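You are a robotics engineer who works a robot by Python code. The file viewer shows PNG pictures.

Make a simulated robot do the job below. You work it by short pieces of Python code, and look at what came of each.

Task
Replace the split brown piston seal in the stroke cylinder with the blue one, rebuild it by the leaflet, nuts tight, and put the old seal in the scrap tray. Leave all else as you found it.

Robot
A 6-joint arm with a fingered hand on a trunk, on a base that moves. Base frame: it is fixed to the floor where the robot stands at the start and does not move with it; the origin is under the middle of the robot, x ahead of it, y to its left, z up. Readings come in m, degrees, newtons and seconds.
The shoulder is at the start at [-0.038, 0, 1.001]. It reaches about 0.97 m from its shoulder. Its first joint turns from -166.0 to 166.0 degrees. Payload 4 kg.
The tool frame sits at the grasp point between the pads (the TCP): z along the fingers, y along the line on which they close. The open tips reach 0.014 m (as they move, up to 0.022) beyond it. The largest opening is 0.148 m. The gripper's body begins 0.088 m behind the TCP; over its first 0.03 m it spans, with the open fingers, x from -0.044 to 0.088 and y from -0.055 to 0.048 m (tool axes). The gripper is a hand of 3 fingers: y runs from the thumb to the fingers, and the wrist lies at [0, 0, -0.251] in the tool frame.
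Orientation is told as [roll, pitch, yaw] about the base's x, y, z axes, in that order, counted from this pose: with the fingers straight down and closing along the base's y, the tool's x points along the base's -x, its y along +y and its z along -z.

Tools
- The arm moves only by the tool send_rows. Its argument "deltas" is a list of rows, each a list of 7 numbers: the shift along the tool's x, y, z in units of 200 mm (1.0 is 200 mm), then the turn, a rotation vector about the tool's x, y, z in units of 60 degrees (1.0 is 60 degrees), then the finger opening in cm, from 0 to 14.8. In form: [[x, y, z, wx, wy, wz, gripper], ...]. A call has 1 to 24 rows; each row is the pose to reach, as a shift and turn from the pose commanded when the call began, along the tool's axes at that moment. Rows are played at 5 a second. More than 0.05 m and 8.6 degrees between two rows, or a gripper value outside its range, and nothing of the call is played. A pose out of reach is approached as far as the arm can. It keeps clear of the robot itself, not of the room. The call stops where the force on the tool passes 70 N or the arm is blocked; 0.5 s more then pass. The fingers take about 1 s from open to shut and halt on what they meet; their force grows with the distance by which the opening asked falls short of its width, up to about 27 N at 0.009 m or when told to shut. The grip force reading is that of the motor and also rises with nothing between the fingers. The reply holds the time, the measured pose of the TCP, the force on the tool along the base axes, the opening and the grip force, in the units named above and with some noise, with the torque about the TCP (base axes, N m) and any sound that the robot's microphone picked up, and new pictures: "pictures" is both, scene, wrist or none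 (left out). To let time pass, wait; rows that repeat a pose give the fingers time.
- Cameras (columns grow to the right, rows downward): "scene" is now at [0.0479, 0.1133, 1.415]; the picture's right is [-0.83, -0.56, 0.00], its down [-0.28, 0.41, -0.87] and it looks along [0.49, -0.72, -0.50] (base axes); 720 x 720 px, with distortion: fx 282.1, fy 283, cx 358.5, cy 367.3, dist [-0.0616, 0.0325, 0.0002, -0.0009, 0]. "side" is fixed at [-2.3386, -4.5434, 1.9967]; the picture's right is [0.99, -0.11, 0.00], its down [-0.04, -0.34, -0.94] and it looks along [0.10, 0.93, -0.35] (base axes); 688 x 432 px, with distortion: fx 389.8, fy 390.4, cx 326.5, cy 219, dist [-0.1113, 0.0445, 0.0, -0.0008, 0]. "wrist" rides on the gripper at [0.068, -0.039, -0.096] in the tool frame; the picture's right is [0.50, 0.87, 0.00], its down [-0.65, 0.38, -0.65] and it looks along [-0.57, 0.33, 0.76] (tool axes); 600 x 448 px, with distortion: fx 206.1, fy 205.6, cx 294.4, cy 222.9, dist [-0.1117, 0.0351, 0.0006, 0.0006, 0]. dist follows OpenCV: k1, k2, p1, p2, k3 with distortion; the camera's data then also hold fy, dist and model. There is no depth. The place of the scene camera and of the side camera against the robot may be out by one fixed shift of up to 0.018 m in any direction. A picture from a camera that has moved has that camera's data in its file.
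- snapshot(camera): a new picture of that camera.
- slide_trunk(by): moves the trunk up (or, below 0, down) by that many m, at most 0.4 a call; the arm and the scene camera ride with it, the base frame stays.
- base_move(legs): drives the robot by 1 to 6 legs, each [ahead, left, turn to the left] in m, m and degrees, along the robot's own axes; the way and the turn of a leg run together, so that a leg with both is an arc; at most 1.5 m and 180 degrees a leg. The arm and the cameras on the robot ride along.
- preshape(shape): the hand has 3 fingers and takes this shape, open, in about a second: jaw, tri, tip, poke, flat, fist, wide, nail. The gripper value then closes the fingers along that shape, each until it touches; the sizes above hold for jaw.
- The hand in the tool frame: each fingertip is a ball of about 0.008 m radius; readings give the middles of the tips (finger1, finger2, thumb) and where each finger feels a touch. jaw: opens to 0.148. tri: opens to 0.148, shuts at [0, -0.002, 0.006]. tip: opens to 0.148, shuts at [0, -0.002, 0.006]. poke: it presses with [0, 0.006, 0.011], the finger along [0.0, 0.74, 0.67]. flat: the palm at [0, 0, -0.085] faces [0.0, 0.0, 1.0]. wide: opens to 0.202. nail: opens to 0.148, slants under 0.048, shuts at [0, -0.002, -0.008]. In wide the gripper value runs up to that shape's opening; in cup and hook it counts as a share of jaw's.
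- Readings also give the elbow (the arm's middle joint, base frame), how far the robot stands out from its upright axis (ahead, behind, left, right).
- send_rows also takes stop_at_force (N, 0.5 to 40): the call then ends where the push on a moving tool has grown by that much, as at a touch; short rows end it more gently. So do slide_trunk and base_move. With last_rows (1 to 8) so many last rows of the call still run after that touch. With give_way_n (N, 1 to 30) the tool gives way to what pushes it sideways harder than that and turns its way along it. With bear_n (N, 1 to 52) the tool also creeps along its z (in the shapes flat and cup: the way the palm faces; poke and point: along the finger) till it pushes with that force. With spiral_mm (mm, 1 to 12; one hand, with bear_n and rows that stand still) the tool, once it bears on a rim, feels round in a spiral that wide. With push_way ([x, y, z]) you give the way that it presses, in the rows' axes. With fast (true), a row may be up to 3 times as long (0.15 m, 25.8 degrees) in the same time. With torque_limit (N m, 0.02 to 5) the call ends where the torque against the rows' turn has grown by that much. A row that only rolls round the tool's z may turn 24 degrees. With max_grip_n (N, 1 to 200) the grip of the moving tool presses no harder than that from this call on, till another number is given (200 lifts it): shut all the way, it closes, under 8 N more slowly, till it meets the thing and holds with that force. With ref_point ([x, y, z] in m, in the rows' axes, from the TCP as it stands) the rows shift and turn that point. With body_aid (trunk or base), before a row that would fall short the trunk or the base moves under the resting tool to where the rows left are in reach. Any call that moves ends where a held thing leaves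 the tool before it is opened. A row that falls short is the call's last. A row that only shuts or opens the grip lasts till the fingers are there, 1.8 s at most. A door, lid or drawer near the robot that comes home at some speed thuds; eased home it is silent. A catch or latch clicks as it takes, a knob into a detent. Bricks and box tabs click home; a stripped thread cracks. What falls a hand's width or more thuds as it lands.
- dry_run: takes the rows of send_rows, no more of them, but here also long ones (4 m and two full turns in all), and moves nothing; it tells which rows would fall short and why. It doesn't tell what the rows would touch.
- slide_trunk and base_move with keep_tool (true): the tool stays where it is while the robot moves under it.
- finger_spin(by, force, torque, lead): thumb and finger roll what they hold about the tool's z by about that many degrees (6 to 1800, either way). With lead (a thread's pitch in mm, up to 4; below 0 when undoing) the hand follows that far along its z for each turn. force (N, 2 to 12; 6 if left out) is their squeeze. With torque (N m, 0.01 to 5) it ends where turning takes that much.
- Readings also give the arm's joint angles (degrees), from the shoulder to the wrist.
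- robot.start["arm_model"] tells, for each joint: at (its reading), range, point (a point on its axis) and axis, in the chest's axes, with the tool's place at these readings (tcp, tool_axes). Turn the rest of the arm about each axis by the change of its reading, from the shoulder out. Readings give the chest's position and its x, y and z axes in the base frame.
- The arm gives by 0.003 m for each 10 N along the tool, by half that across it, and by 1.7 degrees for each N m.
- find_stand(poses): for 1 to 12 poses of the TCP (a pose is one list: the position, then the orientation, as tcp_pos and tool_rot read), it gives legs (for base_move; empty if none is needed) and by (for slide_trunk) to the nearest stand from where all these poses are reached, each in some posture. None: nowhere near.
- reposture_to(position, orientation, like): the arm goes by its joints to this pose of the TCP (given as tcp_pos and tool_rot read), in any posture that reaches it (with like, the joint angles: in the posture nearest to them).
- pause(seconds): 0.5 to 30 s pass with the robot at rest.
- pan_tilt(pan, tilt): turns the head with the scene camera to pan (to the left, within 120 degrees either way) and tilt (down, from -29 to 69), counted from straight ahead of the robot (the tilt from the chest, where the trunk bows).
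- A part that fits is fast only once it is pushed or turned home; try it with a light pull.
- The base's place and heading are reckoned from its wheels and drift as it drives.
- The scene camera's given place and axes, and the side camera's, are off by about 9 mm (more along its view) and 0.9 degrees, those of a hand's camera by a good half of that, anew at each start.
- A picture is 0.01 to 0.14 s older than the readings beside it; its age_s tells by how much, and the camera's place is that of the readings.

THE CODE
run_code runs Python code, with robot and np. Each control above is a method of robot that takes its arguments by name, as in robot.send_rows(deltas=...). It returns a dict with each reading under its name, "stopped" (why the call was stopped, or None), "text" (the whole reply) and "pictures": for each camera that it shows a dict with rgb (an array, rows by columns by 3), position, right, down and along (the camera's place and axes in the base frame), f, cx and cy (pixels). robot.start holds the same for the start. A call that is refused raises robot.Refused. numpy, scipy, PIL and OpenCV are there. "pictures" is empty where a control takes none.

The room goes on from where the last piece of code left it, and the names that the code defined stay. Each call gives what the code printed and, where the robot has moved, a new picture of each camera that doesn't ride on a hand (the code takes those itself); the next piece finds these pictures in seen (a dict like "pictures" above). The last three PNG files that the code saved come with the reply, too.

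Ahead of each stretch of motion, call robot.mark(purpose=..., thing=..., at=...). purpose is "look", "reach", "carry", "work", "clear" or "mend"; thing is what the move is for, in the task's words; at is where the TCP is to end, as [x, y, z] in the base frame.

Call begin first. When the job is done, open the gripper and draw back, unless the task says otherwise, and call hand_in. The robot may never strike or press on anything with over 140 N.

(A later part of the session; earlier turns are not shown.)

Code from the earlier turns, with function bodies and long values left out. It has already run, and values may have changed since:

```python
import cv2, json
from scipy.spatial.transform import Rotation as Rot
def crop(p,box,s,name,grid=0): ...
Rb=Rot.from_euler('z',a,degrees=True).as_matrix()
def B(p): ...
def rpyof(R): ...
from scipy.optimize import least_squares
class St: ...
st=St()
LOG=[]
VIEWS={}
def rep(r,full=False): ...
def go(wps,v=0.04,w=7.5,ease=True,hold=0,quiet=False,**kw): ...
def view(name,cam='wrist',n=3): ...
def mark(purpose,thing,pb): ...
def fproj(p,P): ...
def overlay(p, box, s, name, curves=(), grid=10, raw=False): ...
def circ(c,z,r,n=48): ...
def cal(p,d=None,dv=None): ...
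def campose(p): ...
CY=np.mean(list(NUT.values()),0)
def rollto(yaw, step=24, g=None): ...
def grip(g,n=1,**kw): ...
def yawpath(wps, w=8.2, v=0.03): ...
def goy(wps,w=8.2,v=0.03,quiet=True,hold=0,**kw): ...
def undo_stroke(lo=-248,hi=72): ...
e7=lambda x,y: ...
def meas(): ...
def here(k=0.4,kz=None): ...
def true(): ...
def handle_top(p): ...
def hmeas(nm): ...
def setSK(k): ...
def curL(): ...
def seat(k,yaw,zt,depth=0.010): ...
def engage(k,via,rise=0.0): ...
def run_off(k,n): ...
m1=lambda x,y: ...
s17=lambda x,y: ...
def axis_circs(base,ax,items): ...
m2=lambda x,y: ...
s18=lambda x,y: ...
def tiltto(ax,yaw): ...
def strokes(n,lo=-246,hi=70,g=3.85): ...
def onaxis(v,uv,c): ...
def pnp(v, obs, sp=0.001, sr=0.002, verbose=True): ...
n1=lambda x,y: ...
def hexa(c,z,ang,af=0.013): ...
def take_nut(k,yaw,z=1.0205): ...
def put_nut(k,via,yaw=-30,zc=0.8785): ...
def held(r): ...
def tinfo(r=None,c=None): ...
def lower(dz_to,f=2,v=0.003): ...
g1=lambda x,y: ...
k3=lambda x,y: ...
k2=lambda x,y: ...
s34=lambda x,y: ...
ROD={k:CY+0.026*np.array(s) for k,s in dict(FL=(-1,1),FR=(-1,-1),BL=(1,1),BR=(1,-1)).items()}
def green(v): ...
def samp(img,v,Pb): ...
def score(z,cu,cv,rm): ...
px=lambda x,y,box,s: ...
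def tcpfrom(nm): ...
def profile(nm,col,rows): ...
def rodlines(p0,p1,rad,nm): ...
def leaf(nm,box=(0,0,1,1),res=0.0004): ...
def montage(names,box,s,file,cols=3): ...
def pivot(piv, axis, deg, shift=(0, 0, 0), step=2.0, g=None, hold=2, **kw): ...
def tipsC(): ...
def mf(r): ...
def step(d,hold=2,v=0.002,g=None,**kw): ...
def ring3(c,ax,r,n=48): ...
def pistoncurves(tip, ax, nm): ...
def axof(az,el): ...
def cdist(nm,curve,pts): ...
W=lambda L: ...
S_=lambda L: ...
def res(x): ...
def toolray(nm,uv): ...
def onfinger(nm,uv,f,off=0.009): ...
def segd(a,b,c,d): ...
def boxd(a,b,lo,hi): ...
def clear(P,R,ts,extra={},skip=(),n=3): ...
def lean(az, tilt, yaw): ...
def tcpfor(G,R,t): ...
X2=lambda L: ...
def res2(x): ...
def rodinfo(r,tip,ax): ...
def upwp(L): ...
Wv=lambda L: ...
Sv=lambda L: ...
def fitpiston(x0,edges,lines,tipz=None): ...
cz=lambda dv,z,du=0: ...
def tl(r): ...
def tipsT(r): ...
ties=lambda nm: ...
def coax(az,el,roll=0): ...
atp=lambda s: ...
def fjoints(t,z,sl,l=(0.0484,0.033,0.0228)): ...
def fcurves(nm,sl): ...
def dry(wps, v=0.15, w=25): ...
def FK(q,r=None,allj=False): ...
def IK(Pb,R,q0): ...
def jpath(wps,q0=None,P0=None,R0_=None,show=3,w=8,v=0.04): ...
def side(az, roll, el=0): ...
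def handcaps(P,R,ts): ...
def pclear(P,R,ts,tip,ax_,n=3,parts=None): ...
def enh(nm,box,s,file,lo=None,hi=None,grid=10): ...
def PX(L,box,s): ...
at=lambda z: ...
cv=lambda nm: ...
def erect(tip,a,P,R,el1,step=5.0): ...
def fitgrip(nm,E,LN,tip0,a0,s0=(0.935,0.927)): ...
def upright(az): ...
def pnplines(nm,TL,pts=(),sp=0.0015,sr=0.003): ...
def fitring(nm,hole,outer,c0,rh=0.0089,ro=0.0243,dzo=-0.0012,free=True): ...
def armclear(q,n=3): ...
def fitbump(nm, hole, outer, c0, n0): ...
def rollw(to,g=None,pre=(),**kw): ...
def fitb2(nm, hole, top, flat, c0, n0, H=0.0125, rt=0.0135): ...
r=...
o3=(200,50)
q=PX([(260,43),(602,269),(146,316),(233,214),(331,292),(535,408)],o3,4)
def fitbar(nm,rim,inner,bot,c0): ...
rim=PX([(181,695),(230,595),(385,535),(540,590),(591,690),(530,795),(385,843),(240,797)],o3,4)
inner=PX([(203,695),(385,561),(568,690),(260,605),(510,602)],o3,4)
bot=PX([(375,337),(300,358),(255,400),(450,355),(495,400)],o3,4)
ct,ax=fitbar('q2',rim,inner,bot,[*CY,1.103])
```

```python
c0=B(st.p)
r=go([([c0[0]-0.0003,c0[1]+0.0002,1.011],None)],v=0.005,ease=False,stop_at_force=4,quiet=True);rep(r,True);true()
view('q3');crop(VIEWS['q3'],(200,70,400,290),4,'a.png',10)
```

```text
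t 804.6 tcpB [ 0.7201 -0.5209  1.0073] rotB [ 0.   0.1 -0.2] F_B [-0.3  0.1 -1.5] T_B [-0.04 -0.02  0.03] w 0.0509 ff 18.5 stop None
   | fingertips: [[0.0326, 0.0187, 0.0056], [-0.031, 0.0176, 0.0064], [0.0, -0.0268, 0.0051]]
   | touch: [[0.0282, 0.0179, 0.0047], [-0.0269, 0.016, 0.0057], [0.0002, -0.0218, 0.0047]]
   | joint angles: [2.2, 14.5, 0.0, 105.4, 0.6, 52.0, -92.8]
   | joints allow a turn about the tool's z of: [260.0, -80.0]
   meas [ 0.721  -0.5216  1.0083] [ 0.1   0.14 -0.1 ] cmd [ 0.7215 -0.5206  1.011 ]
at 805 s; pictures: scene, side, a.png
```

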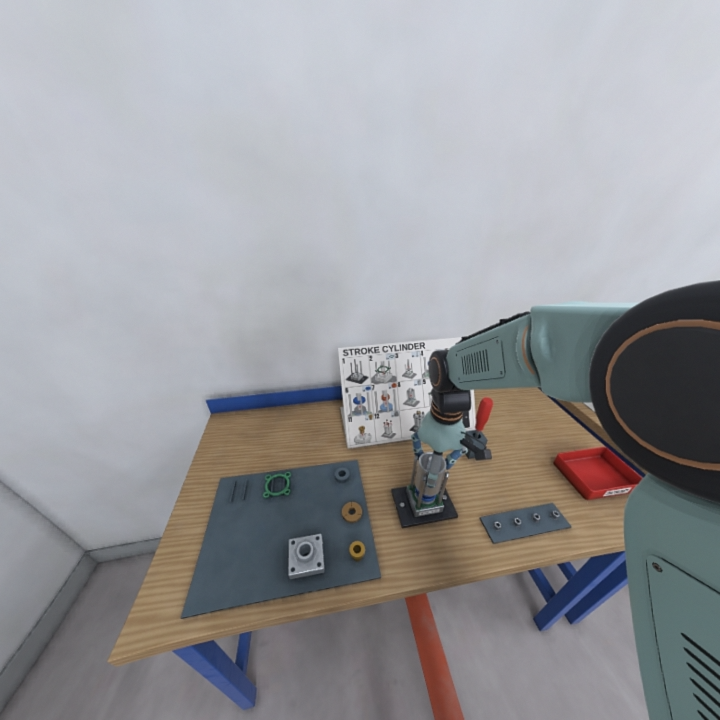

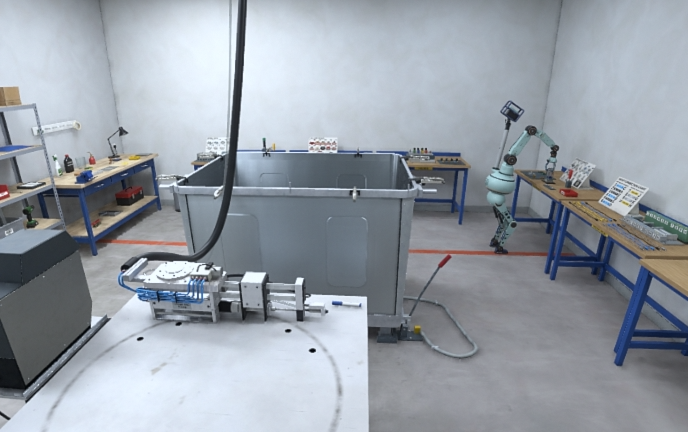

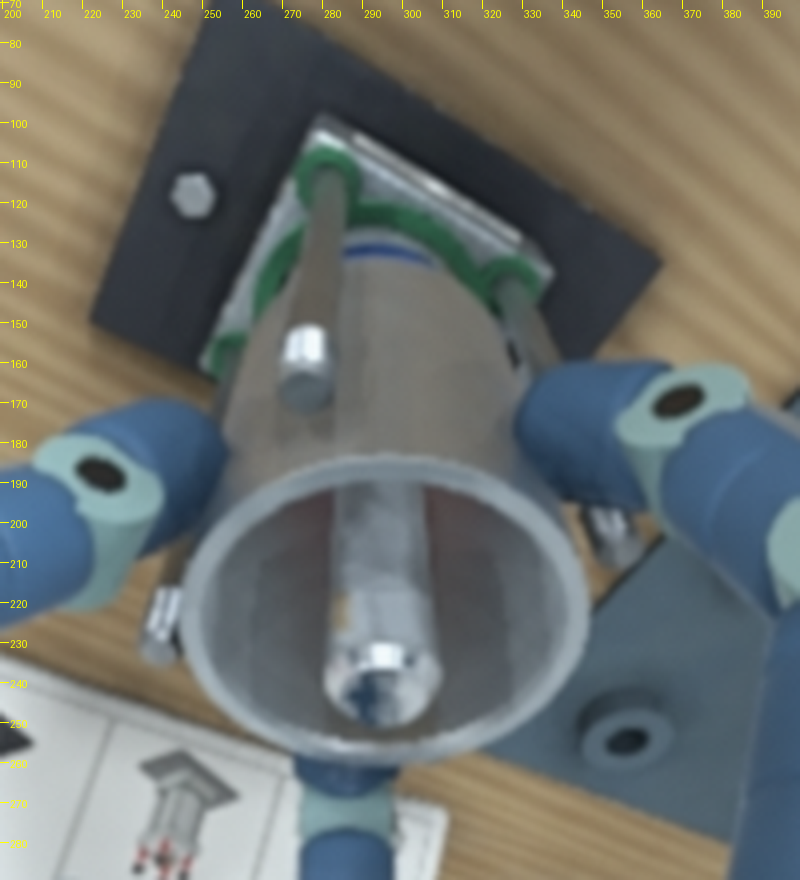

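```python
o3=(200,70)
q=PX([(666,262),(89,319),(193,195),(305,390),(620,546),(160,643)],o3,4)
pnp('q3',[('plFL',q[0]),('plBR',q[1]),('boltR',q[2]),([*ROD['FR'],1.012],q[3]),([*ROD['FL'],1.012],q[4]),([*ROD['BR'],1.012],q[5])])
P=tcpfrom('q3');print(P)
R2=Rb.T@campose('q2')[1];P2=tcpfrom('q2')[0]
print('barrel bottom',P[0]+(ct-ax*0.0805-P2))
cb=P[0]+(ct-ax*0.0805-P2)
overlay('q3',(230,100,360,270),6,'a.png',[circ(cb,cb[2]+0.0805,0.0298),circ(cb,cb[2],0.0298),circ(CY,1.031,0.007)])
```

```text
q3 dv [-0.4  0.4  0.3] [ 0.11 -0.05  0.01] res [[-0.3, -0.2], [-0.1, -0.6], [0.3, -0.0], [0.0, -0.5], [-0.4, 0.7], [0.6, 1.3]]
(array([ 0.7213, -0.5221,  1.0083]), array([ 0.1109,  0.2488, -0.0625]))
barrel bottom [ 0.7203 -0.5144  0.9401]
at 805 s; pictures: a.png
```

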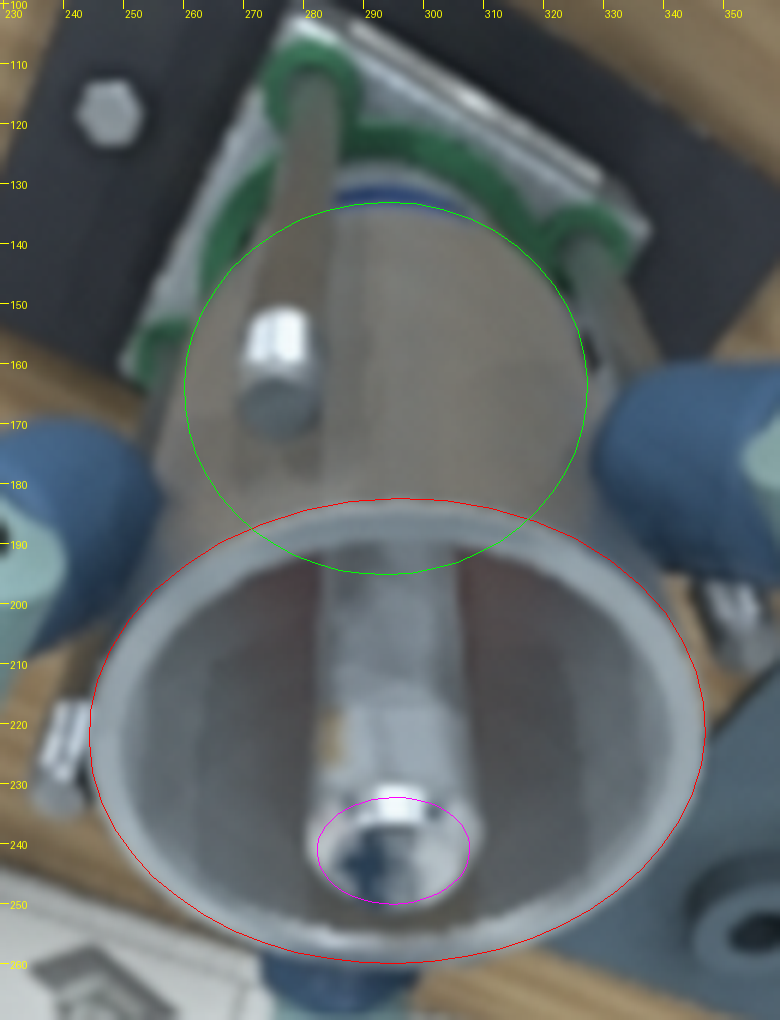

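```python
c0=B(st.p);xy=[c0[0]+0.0013,c0[1]]
r=go([([*xy,1.009],None),([*xy,0.995],None)],v=0.002,ease=False,stop_at_force=4,quiet=True);rep(r);true()
if not r['stopped']:
    r=go([([*xy,0.963],None)],v=0.003,ease=False,stop_at_force=5,quiet=True);rep(r,True);true()
view('q4');montage(['R2','q4'],(200,70,400,290),3.3,'a.png',2)
```

```text
t 806.8 tcpB [ 0.7217 -0.52    0.993 ] rotB [ 0.   0.1 -0.2] F_B [-0.3  0.1 -1.1] T_B [ 0.   -0.01 -0.02] w 0.0509 ff 18.3 stop None
   | touch: [[0.0275, 0.0166, 0.0048], [-0.0268, 0.0161, 0.0062], [0.0002, -0.0226, 0.0051]]
   | joints allow a turn about the tool's z of: [260.0, -80.0]
   meas [ 0.7225 -0.5207  0.9938] [ 0.02  0.12 -0.1 ] cmd [ 0.7228 -0.5206  0.995 ]
t 809.6 tcpB [ 0.7213 -0.5217  0.9657] rotB [ 0.1  0.1 -0.2] F_B [ 0.  -0.7  0.6] T_B [-0.02 -0.04  0.02] w 0.0511 ff 17.7 stop stopped in row 11: the force on the tool changed by as much as was asked; the commanded pose now lies on the row's line, as far along as the tool got
   | fingertips: [[0.0319, 0.019, 0.0047], [-0.031, 0.0176, 0.0064], [0.0, -0.0268, 0.0051]]
   | touch: [[0.0283, 0.017, 0.0046], [-0.0275, 0.0159, 0.0056], [0.0006, -0.0223, 0.0052]]
   | joint angles: [2.1, 18.4, 0.0, 107.5, 0.6, 46.0, -92.8]
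   | joints allow a turn about the tool's z of: [260.0, -80.0]
   | stopped in row 11: the force on the tool changed by as much as was asked; the commanded pose now lies on the row's line, as far along as the tool got
   meas [ 0.7223 -0.5223  0.9662] [ 0.09  0.06 -0.16] cmd [ 0.7228 -0.5206  0.9657]
at 810 s; pictures: scene, side, a.png
```

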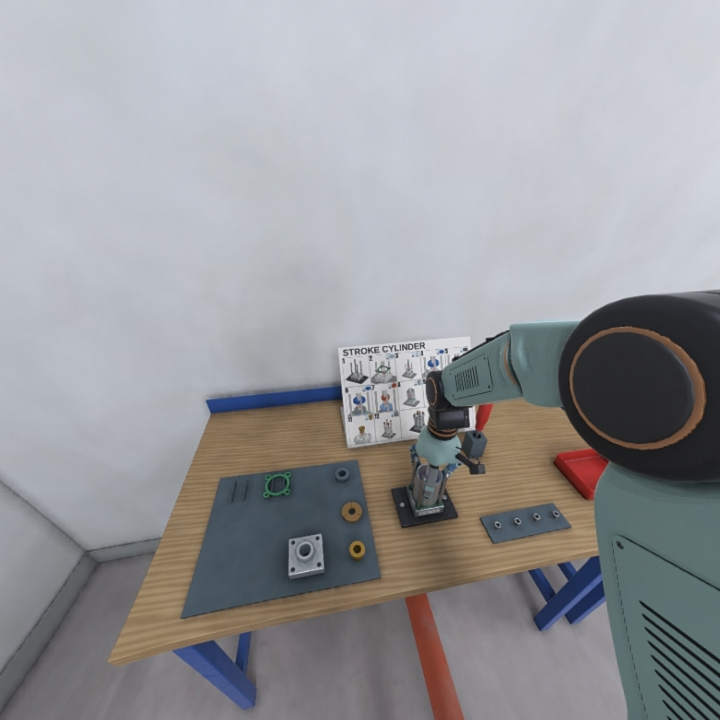

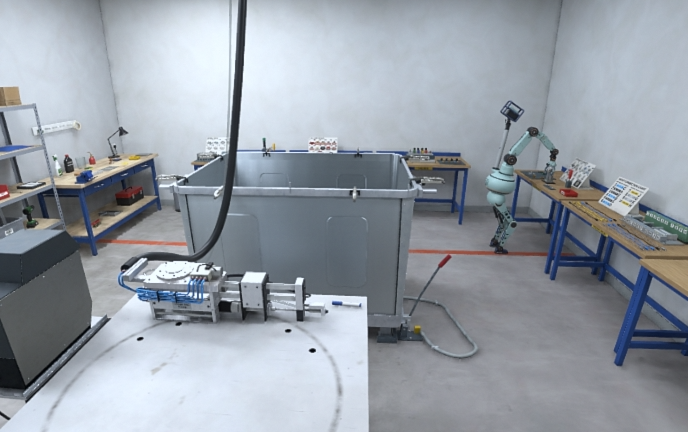

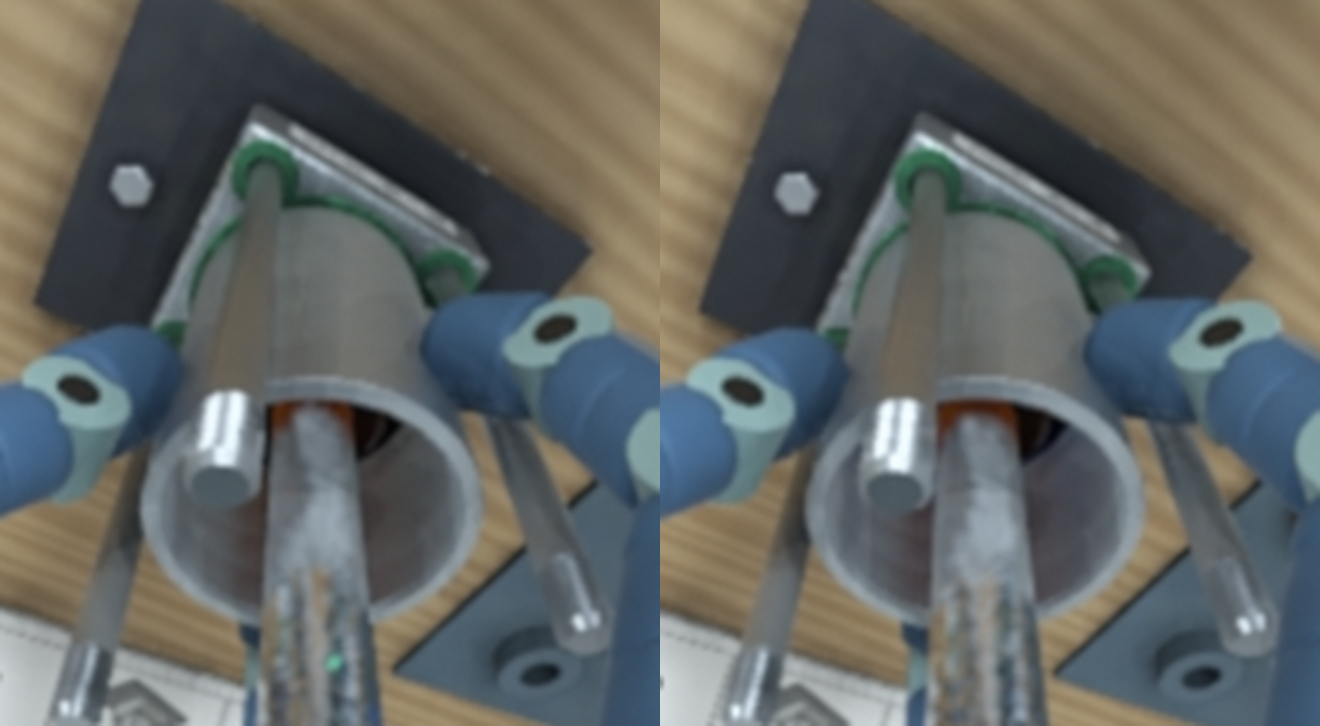

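```python
for L in LOG:
    h=[l for l in L['text'].split('\n') if l.startswith('heard')]
    if h: print(L['time_s'],B(np.array(L['tcp_pos'])),h)
t0=VIEWS['B1']['state']['time_s'];t1=VIEWS['R5']['state']['time_s']
for n in ['B1','B5','B8','B12','K1','K2','K3','K4','G1','G2','G3','G4','G5','G6','G7','G8','R1','R2','R3']: print(n,VIEWS[n]['state']['time_s'],B(VIEWS[n]['tcp']),rpyof(Rb.T@VIEWS[n]['Rt']).round(0),VIEWS[n]['state']['width'])
for L in LOG:
    if t0<=L['time_s']<=t1: print(L['time_s'],B(np.array(L['tcp_pos'])),B(np.array(L['wrist_force'])).round(1),L['width'],L['finger_force'],(L['stopped'] or '')[:50])
```

```text
620.7 [ 0.8335 -0.3226  0.9624] ['heard: pop']
789.0 [ 0.7193 -0.521   0.9631] ['heard: snap']
B1 403.3 [ 0.7189 -0.5139  1.0685] [  0.   0. -15.] 0.05
B5 421.2 [ 0.7206 -0.5145  1.0374] [  0.  -0. -15.] 0.0139
B8 428.9 [ 0.7214 -0.5116  1.0134] [ 0.  0. -0.] 0.0276
B12 442.3 [ 0.628  -0.3303  0.8876] [  0.   0. -20.] 0.0467
K1 444.7 [ 0.7201 -0.512   1.0474] [ 0. -0. -0.] 0.0477
K2 448.9 [ 0.7209 -0.5125  1.0037] [ 0. -0.  0.] 0.0638
K3 451.8 [ 0.7199 -0.5128  1.0666] [ 0.  0. -0.] 0.0304
K4 456.9 [ 0.6404 -0.226   0.8933] [ 0.  0. -0.] 0.0475
G1 459.7 [ 0.7656 -0.5149  1.0495] [ -0.  -0. -30.] 0.0789
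G2 459.7 [ 0.7656 -0.5149  1.0495] [ -0.  -0. -30.] 0.0789
G3 462.5 [ 0.7178 -0.503   0.9891] [ 0. -0. -0.] 0.0954
G4 464.5 [ 0.721  -0.5039  0.9856] [ 0. -0. -0.] 0.0726
G5 465.7 [ 0.7197 -0.5048  1.0016] [ 0. -0. -0.] 0.0726
G6 470.2 [ 0.8337 -0.1448  0.8958] [-0. -0. -0.] 0.0728
G7 472.2 [ 0.8297 -0.1448  0.8801] [ 0. -0. -0.] 0.0728
G8 474.4 [ 0.8288 -0.1434  0.9152] [ 0. -0. -0.] 0.093
R1 478.0 [ 0.7199 -0.5208  1.0008] [-0.  0.  0.] 0.093
R2 481.7 [ 0.7218 -0.5191  0.9653] [ 0. -0. -0.] 0.051
R3 483.7 [ 0.7229 -0.5182  1.0003] [ 0. -0. -0.] 0.051
403.3 [ 0.7189 -0.5139  1.0685] [-0.4  0.6  0.3] 0.05 0.0 
404.6 [ 0.7224 -0.514   1.0274] [0.3 0.6 0.6] 0.0417 0.0 
407.4 [ 0.7218 -0.5142  1.0345] [ 0.6  0.1 -0.7] 0.0159 12.1 stopped in row 4: the force on the tool changed by
409.2 [ 0.7204 -0.5141  1.0324] [ 1.8 -2.1  2.7] 0.0159 6.1 
411.2 [ 0.7214 -0.5136  1.0256] [0.6 1.2 2.2] 0.0381 0.0 
421.2 [ 0.7206 -0.5145  1.0374] [ 0.9 -0.1  9.2] 0.0139 5.1 
422.4 [ 0.7216 -0.5122  1.0505] [0.1 0.4 0.5] 0.0001 0.4 stopped in row 4: the held thing left the tool; th
427.5 [ 0.7213 -0.5118  1.0135] [-0.3  0.6 -0.2] 0.0424 0.1 
430.1 [ 0.7188 -0.5119  1.0276] [ 0.3  1.  -2.4] 0.0265 9.9 
431.6 [ 0.7206 -0.5117  1.0148] [-0.6  0.4 -2.9] 0.0268 10.0 stopped in row 4: the force on the tool changed by
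433.2 [ 0.7193 -0.5119  1.0169] [ 0.  -0.2 -0.6] 0.0395 0.1 
435.9 [ 0.7195 -0.5126  1.03  ] [ 1.3  0.  -1.2] 0.0263 5.2 
438.8 [ 0.6272 -0.3297  0.9232] [-0.3 -0.3 -0.4] 0.0257 8.0 
439.9 [ 0.627  -0.3305  0.8942] [-1.1 -0.4 -0.8] 0.0256 7.7 
441.2 [ 0.6278 -0.3304  0.8872] [ 0.2  0.  -1.5] 0.0254 8.2 stopped in row 4: the force on the tool changed by
444.7 [ 0.7201 -0.512   1.0474] [-0.6 -0.3 -0.5] 0.0477 0.0 
445.6 [ 0.7215 -0.5141  1.039 ] [-0.1 -0.5  0.7] 0.0969 0.0 
447.0 [ 0.7201 -0.5139  1.0005] [0.3 0.2 0.4] 0.0977 0.1 
450.7 [ 0.7202 -0.5136  1.03  ] [ 1.4  1.9 -3.1] 0.0306 15.8 
451.8 [ 0.7199 -0.5128  1.0666] [ 0.3  1.1 -3.1] 0.0304 15.9 
454.7 [ 0.6428 -0.2239  0.8968] [-0.5 -0.1 -2.6] 0.0303 15.9 
455.8 [ 0.6404 -0.2261  0.8933] [ 0.1  0.5 -1.2] 0.0308 16.0 stopped in row 3: the force on the tool changed by
459.7 [ 0.7656 -0.5149  1.0495] [-0.  -0.4  0.3] 0.0789 0.0 
462.5 [ 0.7178 -0.503   0.9891] [-0.3 -0.5  0. ] 0.0954 0.1 
463.4 [ 0.7212 -0.504   0.9856] [-1.2 -0.3 -0.3] 0.0849 0.0 
465.7 [ 0.7197 -0.5048  1.0016] [-0.6 -0.  -0.5] 0.0726 6.0 
466.9 [ 0.7224 -0.5057  1.0304] [ 0.1 -0.2 -0.2] 0.0726 5.9 
470.2 [ 0.8337 -0.1448  0.8958] [-0.1  0.7 -0.6] 0.0728 6.2 
472.2 [ 0.8297 -0.1448  0.8801] [0.  0.  1.1] 0.0728 6.0 stopped in row 7: the force on the tool changed by
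474.4 [ 0.8288 -0.1434  0.9152] [-0.1 -1.2  0.6] 0.093 0.0 
478.0 [ 0.7199 -0.5208  1.0008] [ 0.  -0.8 -0.6] 0.093 0.0 
479.5 [ 0.7218 -0.5191  0.9655] [-0.7  0.8 -0.2] 0.0812 0.0 
483.7 [ 0.7229 -0.5182  1.0003] [ 1.3 -0.4 -1.7] 0.051 17.8 
485.4 [ 0.7214 -0.5196  1.0288] [-0.2  1.  -1.4] 0.051 17.7 
486.9 [ 0.7215 -0.5196  1.1236] [ 0.3  0.4 -0.9] 0.051 17.6 
490.1 [ 0.6815 -0.09    0.9468] [-0.1 -0.6 -1.5] 0.051 17.9 
492.0 [ 0.6819 -0.0903  0.9324] [ 0.3 -0.1 -0.4] 0.051 18.1 stopped in row 6: the force on the tool changed by
at 810 s; pictures: none, as the robot has not moved
```

```python
c0=B(st.p);mark('clear','barrel',[c0[0],c0[1],1.055])
r=grip(7.4);print(r.get('touch'),r['width'])
r=go([([c0[0]-0.0005,c0[1],1.0],None,7.6),([c0[0]-0.0005,c0[1]+0.002,1.056],None,8.0)],v=0.025,quiet=True);rep(r)
view('q5')
mark('reach','green gasket',[0.8313,-0.144,0.881])
r=go([([0.745,-0.44,1.06],None,8.6),([0.82,-0.18,0.97],None,9.4),([0.8300,-0.1435,0.912],None,9.4)],v=0.04,quiet=True);rep(r,True);true()
view('q6');montage(['q5','G3','G4','G7','G8','q6'],(170,70,430,300),1.9,'a.png',3)
for n in ['G3','G4','G5','G6','G7','G8']: print(n,B(VIEWS[n]['tcp']),VIEWS[n]['state']['fingertips'],VIEWS[n]['state'].get('touch'))
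```

```text
None 0.0743
t 812.3 tcpB [ 0.7214 -0.5193  1.0558] rotB [ 0.   0.1 -0.2] F_B [-0.1 -0.4  0.7] T_B [0.02 0.01 0.  ] w 0.0793 ff 0.0 stop None
   | joints allow a turn about the tool's z of: [260.0, -80.0]
t 815.1 tcpB [ 0.8289 -0.144   0.912 ] rotB [ 0.   0.2 -0.2] F_B [-0.  -0.5 -0.5] T_B [-0.02 -0.   -0.02] w 0.0933 ff 0.1 stop None
   | fingertips: [[0.047, 0.0288, 0.0057], [-0.0474, 0.0277, 0.0065], [0.0007, -0.0548, 0.0064]]
   | joint angles: [-32.4, 55.5, 0.0, 48.4, -4.6, 69.3, -56.5]
   | joints allow a turn about the tool's z of: [220.0, -110.0]
   meas [ 0.8304 -0.1452  0.9132] [ 0.01  0.22 -0.17] cmd [ 0.83   -0.1435  0.912 ]
G3 [ 0.7178 -0.503   0.9891] [[0.0477, 0.0279, 0.0064], [-0.0481, 0.0274, 0.0063], [0.0002, -0.0559, 0.0055]] None
G4 [ 0.721  -0.5039  0.9856] [[0.0394, 0.0216, 0.0058], [-0.0376, 0.0224, 0.005], [-0.0002, -0.0453, 0.0055]] [[0.0346, 0.0186, 0.0069], [-0.0328, 0.0181, 0.0062], [0.0002, -0.039, 0.0061]]
G5 [ 0.7197 -0.5048  1.0016] [[0.0394, 0.0216, 0.0058], [-0.0376, 0.0224, 0.005], [-0.0002, -0.0453, 0.0055]] [[0.0345, 0.0198, 0.0058], [-0.0332, 0.0194, 0.0058], [0.0001, -0.039, 0.0057]]
G6 [ 0.8337 -0.1448  0.8958] [[0.0385, 0.0211, 0.0064], [-0.0376, 0.0224, 0.005], [-0.0002, -0.0453, 0.0055]] [[0.0343, 0.0189, 0.006], [-0.0327, 0.0184, 0.0069], [-0.0004, -0.0389, 0.0055]]
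G7 [ 0.8297 -0.1448  0.8801] [[0.0385, 0.0211, 0.0064], [-0.0376, 0.0224, 0.005], [-0.0002, -0.0453, 0.0055]] [[0.0348, 0.0194, 0.0078], [-0.0333, 0.0199, 0.0065], [-0.0001, -0.0386, 0.0058]]
G8 [ 0.8288 -0.1434  0.9152] [[0.0468, 0.0258, 0.0063], [-0.0472, 0.0274, 0.006], [0.0001, -0.0553, 0.0065]] None
at 815 s; pictures: scene, side, a.png
```

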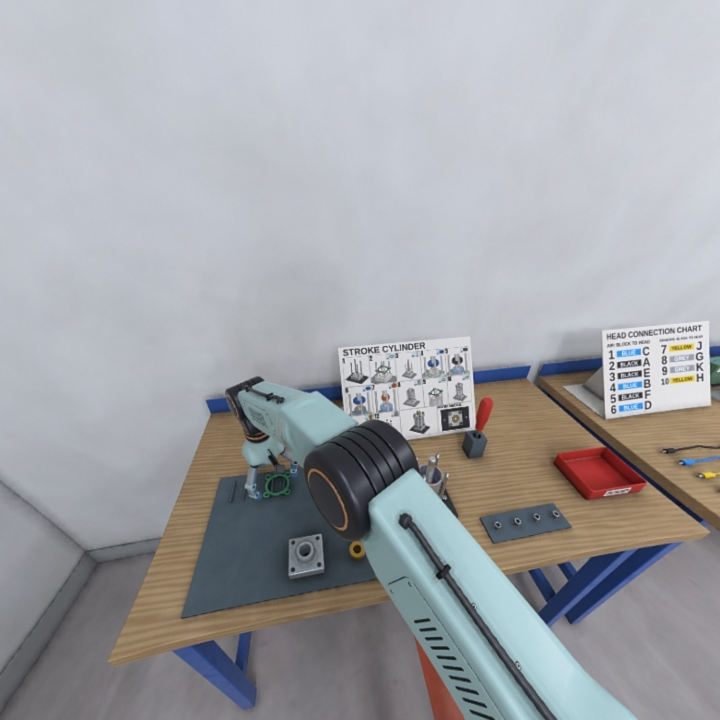

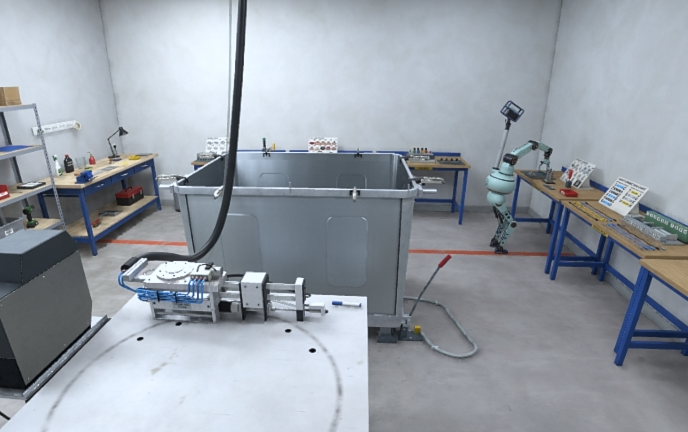

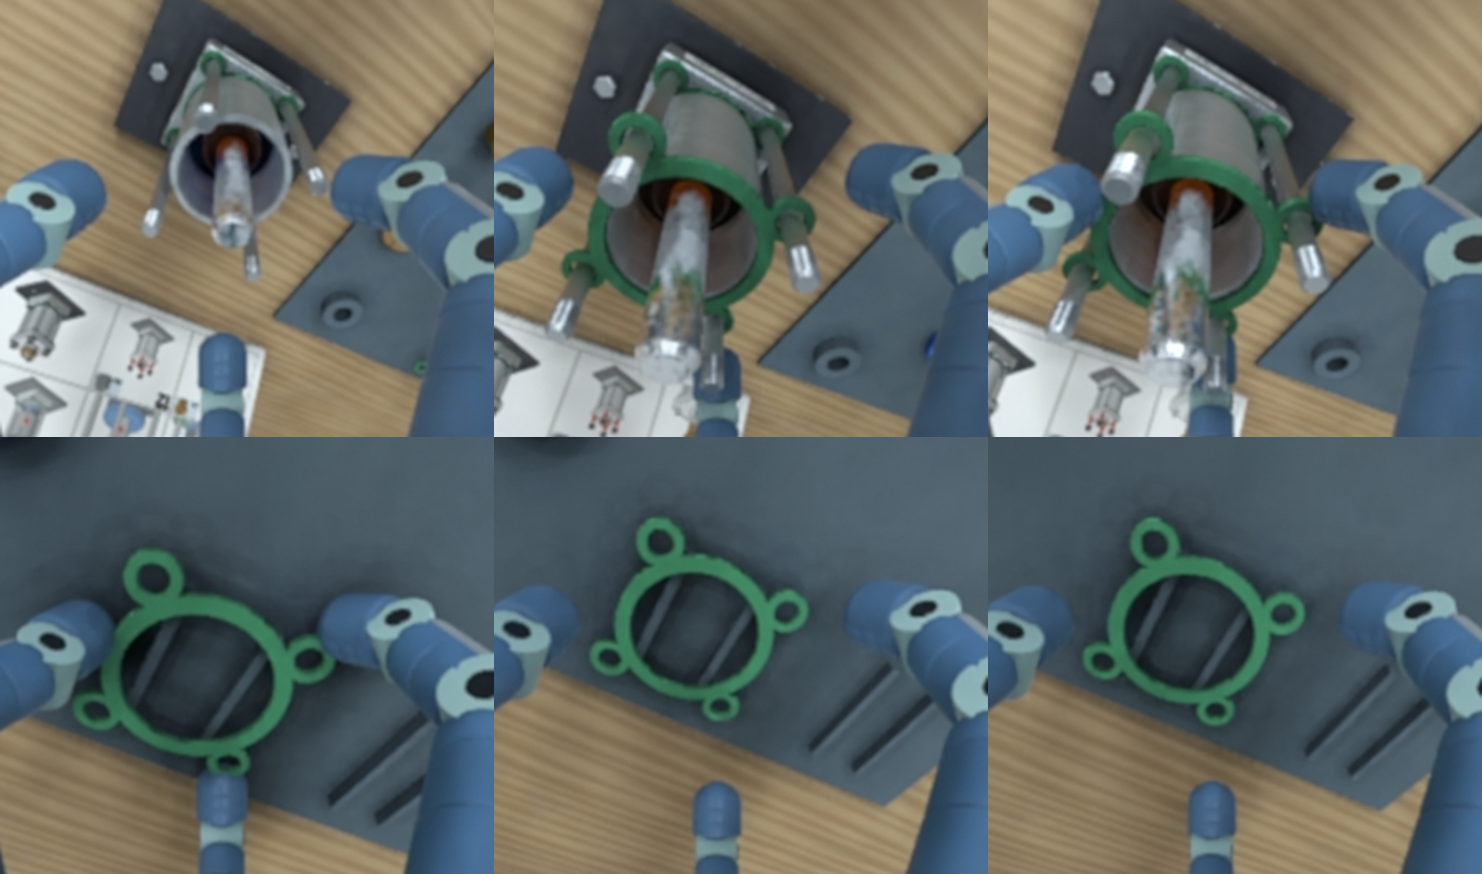

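```python
from scipy import ndimage as ndi
def gmask(nm):
    im=VIEWS[nm]['rgb'].astype(float);return im[...,1]-0.5*(im[...,0]+im[...,2])
def eyes(nm,box=(190,90,380,280),th=None):
    g=gmask(nm);sub=g[box[1]:box[3],box[0]:box[2]];big=cv2.resize(sub,None,fx=6,fy=6,interpolation=cv2.INTER_CUBIC)
    th=th or (np.percentile(sub,99)+np.median(sub))/2;m=big>th;lab,n=ndi.label(ndi.binary_fill_holes(m)&~m);out=[]
    for i in range(1,n+1):
        yy,xx=np.nonzero(lab==i)
        if len(xx)>200: out.append((len(xx)/36,np.array([(xx.mean()+.5)/6-.5+box[0],(yy.mean()+.5)/6-.5+box[1]])))
    return sorted(out,key=lambda a:a[0])
import cv2
E=np.array([[-1,1],[-1,-1],[1,1],[1,-1]])*0.02615
def fitgas(nm,z0,free=False,tilt=False):
    es=[e[1] for e in eyes(nm) if e[0]<400];P=tcpfrom(nm)[0];R=Rb.T@campose(nm)[1]
    def pts(x):
        Q=Rot.from_euler('zxy',x[3:6]).as_matrix();return np.c_[E,np.zeros(4)]@Q.T+x[:3]
    def f(x):
        uv=fproj(cal(nm),pts(x)@Rb.T);return np.r_[np.concatenate([uv[np.argmin(np.linalg.norm(uv-e,axis=1))]-e for e in es]),(x[2]-z0)/(0.01 if free else 0.0005),x[4:6]/(0.1 if tilt else 0.001)]
    s=least_squares(f,[P[0],P[1]-0.009,z0,1e-3,1e-3,1e-3],x_scale=[.001]*3+[.01]*3)
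    print(nm,len(es),'centre',s.x[:3],'rot',np.degrees(s.x[3:]).round(1),'res',np.abs(s.fun).mean().round(2),'rel TCP',s.x[:3]-P);return s.x
for n,z in (('G6',0.889),('G7',0.874),('G8',0.874),('q6',0.874)): x=fitgas(n,z,True)
x=fitgas('q6',0.874)
```

```text
G6 2 centre [ 0.8339 -0.1537  0.8931] rot [-0.1 -0.  -0. ] res 0.08 rel TCP [-0.0008 -0.008  -0.0047]
G7 2 centre [ 0.8303 -0.154   0.8783] rot [-0.1 -0.  -0. ] res 0.09 rel TCP [-0.0009 -0.0081 -0.0045]
G8 4 centre [ 0.83   -0.1543  0.8773] rot [ 0.1 -0.  -0. ] res 0.07 rel TCP [-0.0007 -0.0091 -0.0393]
q6 4 centre [ 0.8292 -0.1547  0.8775] rot [ 0.2 -0.  -0. ] res 0.11 rel TCP [-0.0015 -0.0088 -0.0361]
q6 4 centre [ 0.8305 -0.1542  0.8743] rot [ 0.2  0.  -0. ] res 0.55 rel TCP [-0.0002 -0.0083 -0.0393]
at 815 s; pictures: none, as the robot has not moved
```

```python
r=go([([0.8297,-0.1441,0.890],None,8.8),([0.8297,-0.1441,0.8808],None,8.5)],v=0.008,quiet=True,stop_at_force=3);rep(r);true()
view('q7');x=fitgas('q7',0.8775,True)
```

```text
t 816.8 tcpB [ 0.8308 -0.1449  0.8815] rotB [ 0.1  0.1 -0.2] F_B [-0.7 -0.3  0.6] T_B [ 0.   -0.01 -0.04] w 0.0849 ff 0.1 stop None
   | touch: [-, [-0.0473, 0.0218, 0.0153], -]
   | joints allow a turn about the tool's z of: [220.0, -110.0]
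   meas [ 0.8323 -0.1458  0.8823] [ 0.1   0.14 -0.13] cmd [ 0.8297 -0.1441  0.8808]
q7 4 centre [ 0.8302 -0.1546  0.8766] rot [ 0.  0. -0.] res 0.11 rel TCP [-0.0025 -0.0084 -0.0057]
at 817 s; pictures: scene, side
```

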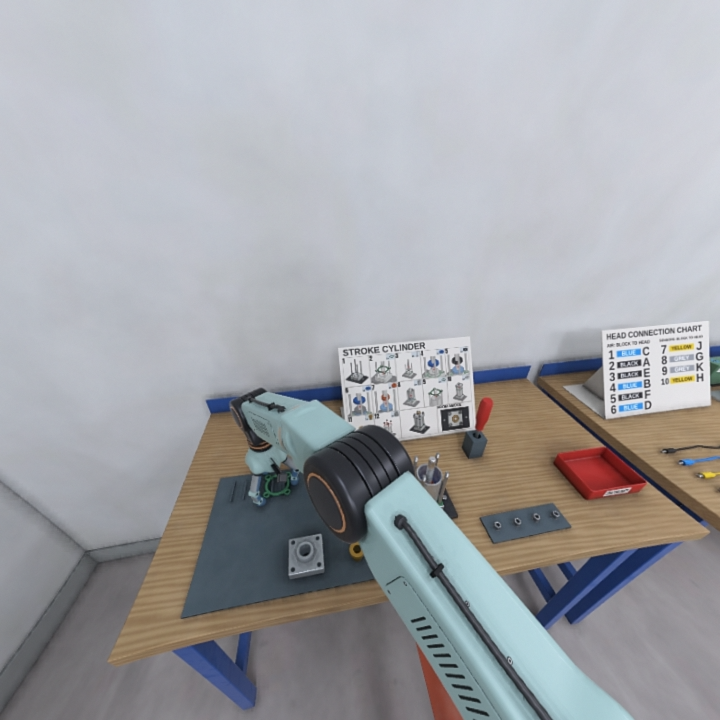

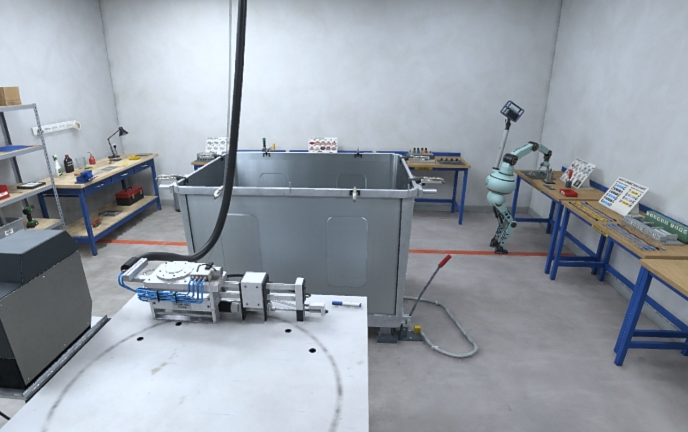

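```python
c0=B(st.p)
r=go([(c0+[-0.0015,0,0.0004],None,8.1)],v=0.004,ease=False,quiet=True)
r=grip(6.5,max_grip_n=6);rep(r,True);view('q8');x=fitgas('q8',0.8775,True)
ok=r.get('touch') and all(t is not None and len(t) for t in r['touch'])
if ok:
    mark('carry','green gasket',[0.7222,-0.506,0.987])
    r=go([(B(st.p)+[0,0,0.016],None)],v=0.006,ease=False,quiet=True);rep(r,True)
    view('q9');x=fitgas('q9',0.893,True)
    montage(['G6','q9'],(190,90,380,280),3.5,'a.png',2)
```

```text
t 818.3 tcpB [ 0.8302 -0.1438  0.8825] rotB [ 0.1  0.1 -0.2] F_B [ 0.1  0.  -0.4] T_B [ 0.02 -0.01  0.  ] w 0.0731 ff 6.4 stop None
   | mean force: [0.07, -0.09, -0.1]
   | fingertips: [[0.0396, 0.0221, 0.0061], [-0.0377, 0.0222, 0.0061], [0.0005, -0.0457, 0.0067]]
   | touch: [[0.0345, 0.0193, 0.0057], [-0.0337, 0.0186, 0.0056], [-0.0003, -0.0392, 0.0062]]
   | joint angles: [-32.2, 57.2, 0.0, 50.0, -4.6, 65.9, -56.4]
   | joints allow a turn about the tool's z of: [220.0, -110.0]
q8 2 centre [ 0.8296 -0.1537  0.8776] rot [-0.2 -0.  -0. ] res 0.0 rel TCP [-0.0007 -0.0077 -0.0065]
t 819.3 tcpB [ 0.8292 -0.1445  0.8982] rotB [ 0.1  0.1 -0.2] F_B [ 0.1  0.  -0.3] T_B [-0.01 -0.01 -0.01] w 0.0731 ff 5.7 stop None
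   | fingertips: [[0.0396, 0.0221, 0.0061], [-0.0377, 0.0222, 0.0061], [0.0005, -0.0457, 0.0067]]
   | touch: [[0.0344, 0.0189, 0.0063], [-0.0328, 0.0189, 0.0063], [0.0001, -0.0386, 0.0072]]
   | joint angles: [-32.3, 56.0, 0.0, 49.8, -4.6, 67.3, -56.5]
   | joints allow a turn about the tool's z of: [220.0, -110.0]
q9 2 centre [ 0.8292 -0.1524  0.8927] rot [-0.2  0.   0. ] res 0.01 rel TCP [-0.0011 -0.0076 -0.0062]
at 819 s; pictures: scene, side, a.png
```

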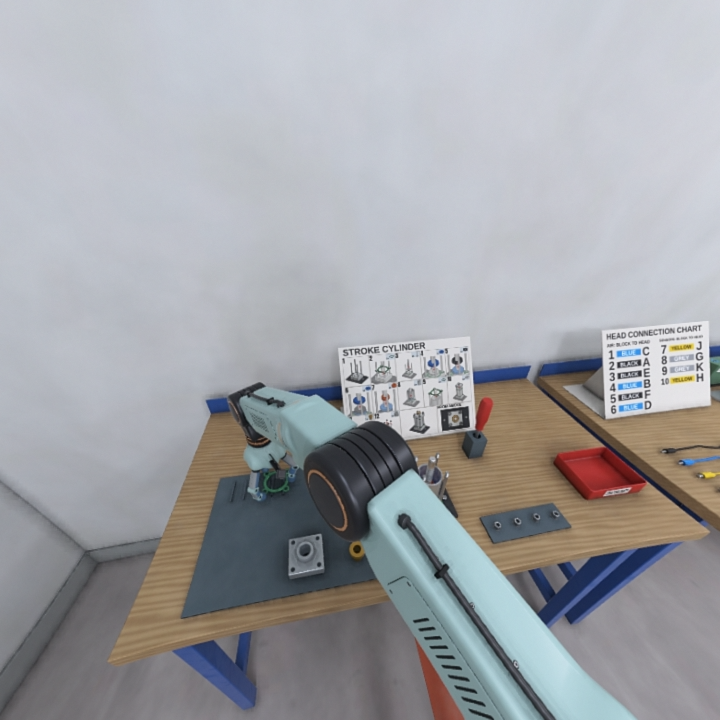

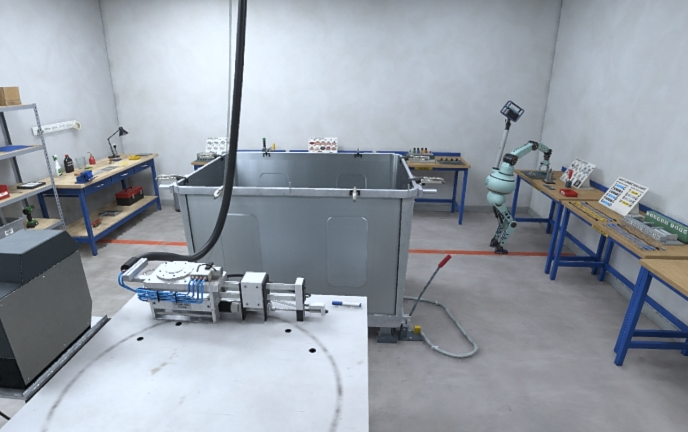

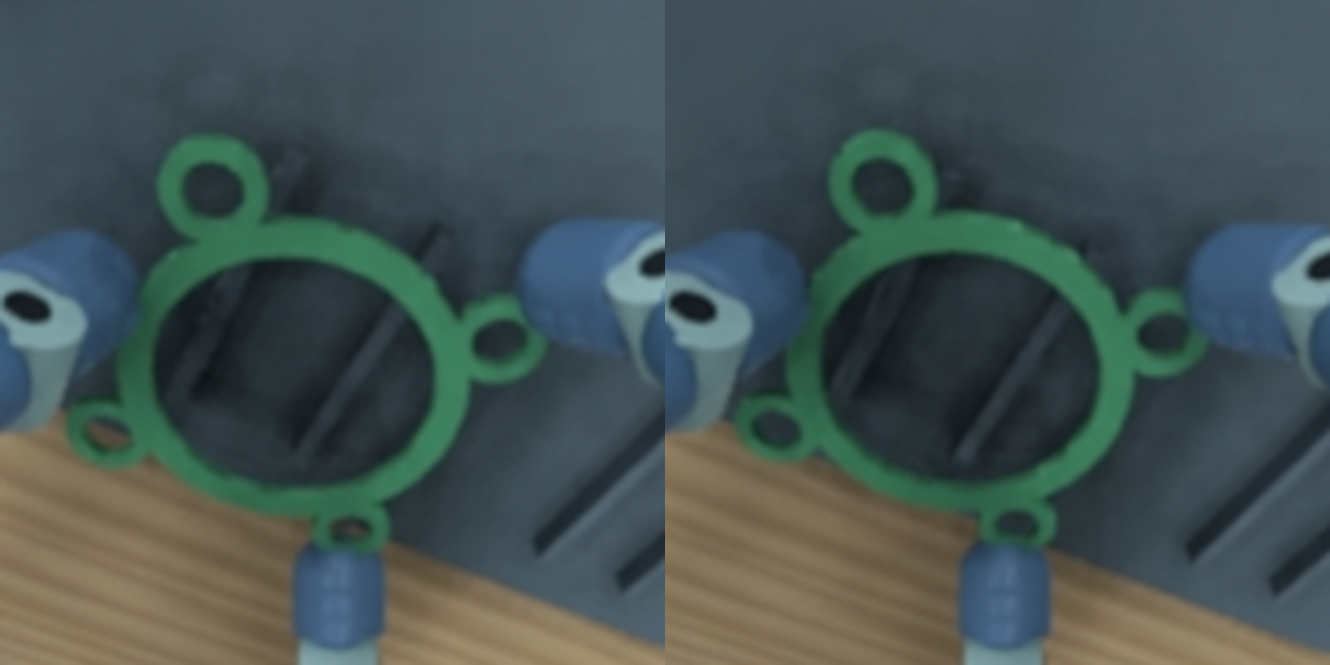

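```python
r=go([([0.822,-0.19,0.97],None),([0.76,-0.40,1.06],None),([0.7235,-0.502,1.058],None),([0.7222,-0.5055,1.028],None)],v=0.034,quiet=True,hold=1);rep(r,True);true()
view('q10');crop(VIEWS['q10'],(200,60,400,290),4,'a.png',10)
```

```text
t 822.6 tcpB [ 0.7215 -0.5063  1.0279] rotB [ 0.1  0.2 -0.2] F_B [0.1 0.  0.4] T_B [-0.01 -0.02  0.04] w 0.0724 ff 5.9 stop None
   | fingertips: [[0.0396, 0.0221, 0.0061], [-0.0377, 0.0222, 0.0061], [0.0005, -0.0457, 0.0067]]
   | touch: [[0.0348, 0.0185, 0.0077], [-0.0325, 0.0189, 0.0062], [-0.0001, -0.0391, 0.0066]]
   | joint angles: [0.3, 13.1, 0.0, 103.7, 0.3, 55.1, -90.8]
   | joints allow a turn about the tool's z of: [260.0, -80.0]
   meas [ 0.7224 -0.5069  1.0291] [ 0.15  0.22 -0.11] cmd [ 0.7222 -0.5055  1.028 ]
at 823 s; pictures: scene, side, a.png
```

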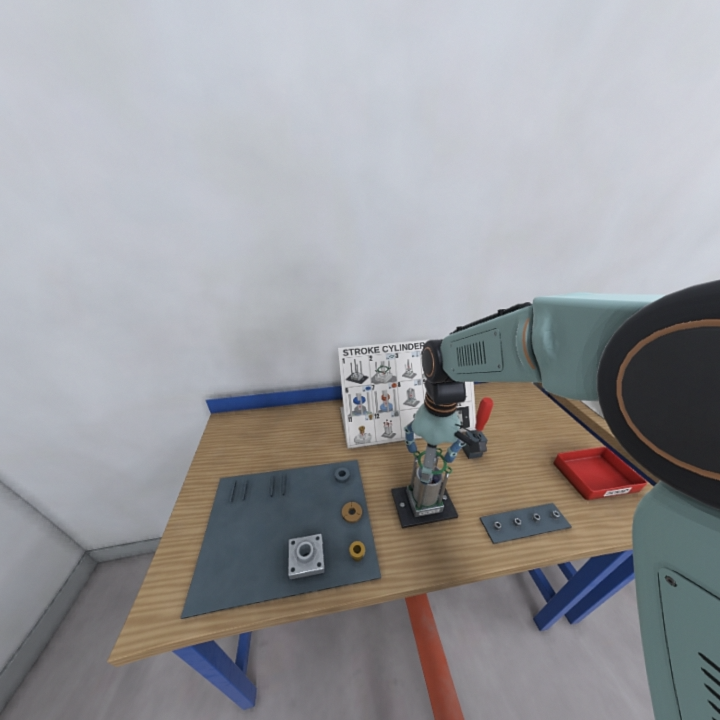

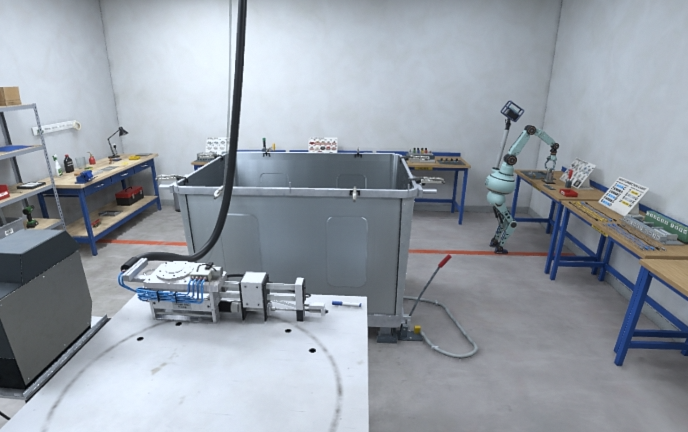

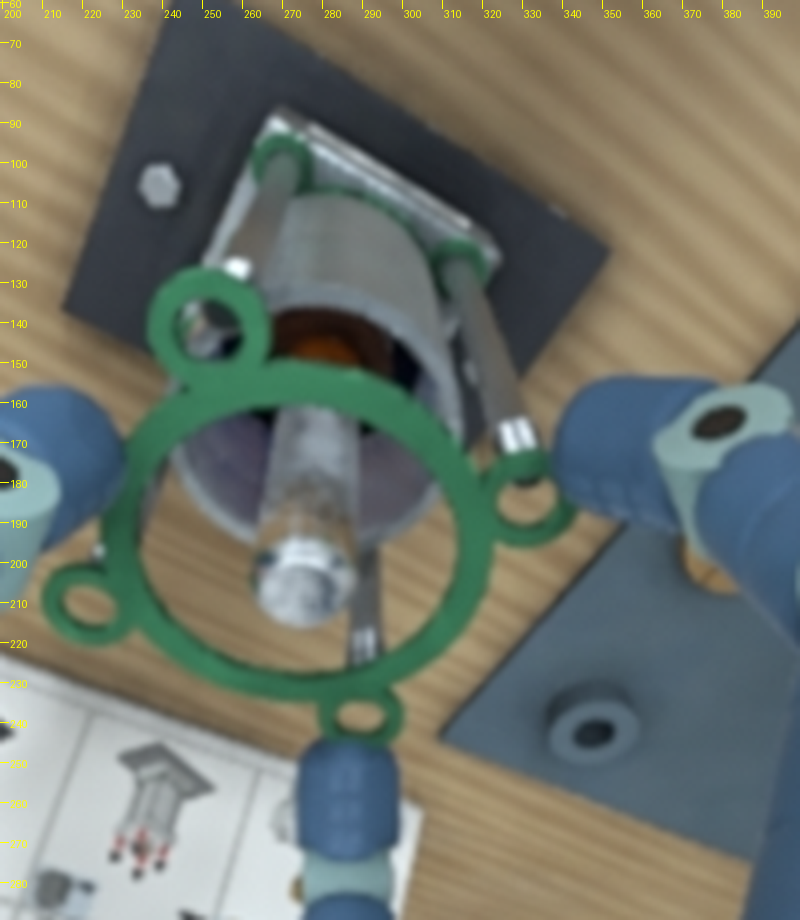

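```python
o3=(200,60)
q=PX([(612,251),(61,310),(159,186),(301,598)],o3,4)
TL={'FR':PX([(233,235),(265,170),(265,240),(296,180)],o3,4),'FL':PX([(470,345),(492,410),(502,340),(527,408)],o3,4)}
pnp('q10',[('plFL',q[0]),('plBR',q[1]),('boltR',q[2]),([*CY,1.031],q[3])])
print(tcpfrom('q10'))
x=fitgas('q10',1.023,True);print(eyes('q10'))
overlay('q10',(200,100,360,260),6,'a.png',[circ(ROD[k],1.012,0.0035) for k in ROD]+[circ(ROD[k],x[2],0.0052) for k in ROD]+[circ(CY,0.979,0.0298)]+list(rodlines(np.array([*ROD['FL'],0.9]),np.array([*ROD['FL'],1.012]),0.004,'q10'))+list(rodlines(np.array([*ROD['BL'],0.9]),np.array([*ROD['BL'],1.012]),0.004,'q10')))
```

```text
q10 dv [-0.9 -1.2  1.4] [-0.07  0.02  0.06] res [[0.1, 0.2], [0.0, -0.2], [0.0, 0.5], [-0.1, -0.3]]
(array([ 0.7227, -0.5077,  1.0277]), array([ 0.2716,  0.2023, -0.0676]))
q10 2 centre [ 0.7213 -0.5153  1.0207] rot [-0.1  0.   0. ] res 0.05 rel TCP [-0.0014 -0.0076 -0.007 ]
[(113.30555555555556, array([221.8418, 210.9632])), (198.22222222222223, array([252.1118, 142.25  ])), (4308.416666666667, array([273.6162, 194.436 ]))]
at 823 s; pictures: a.png
```

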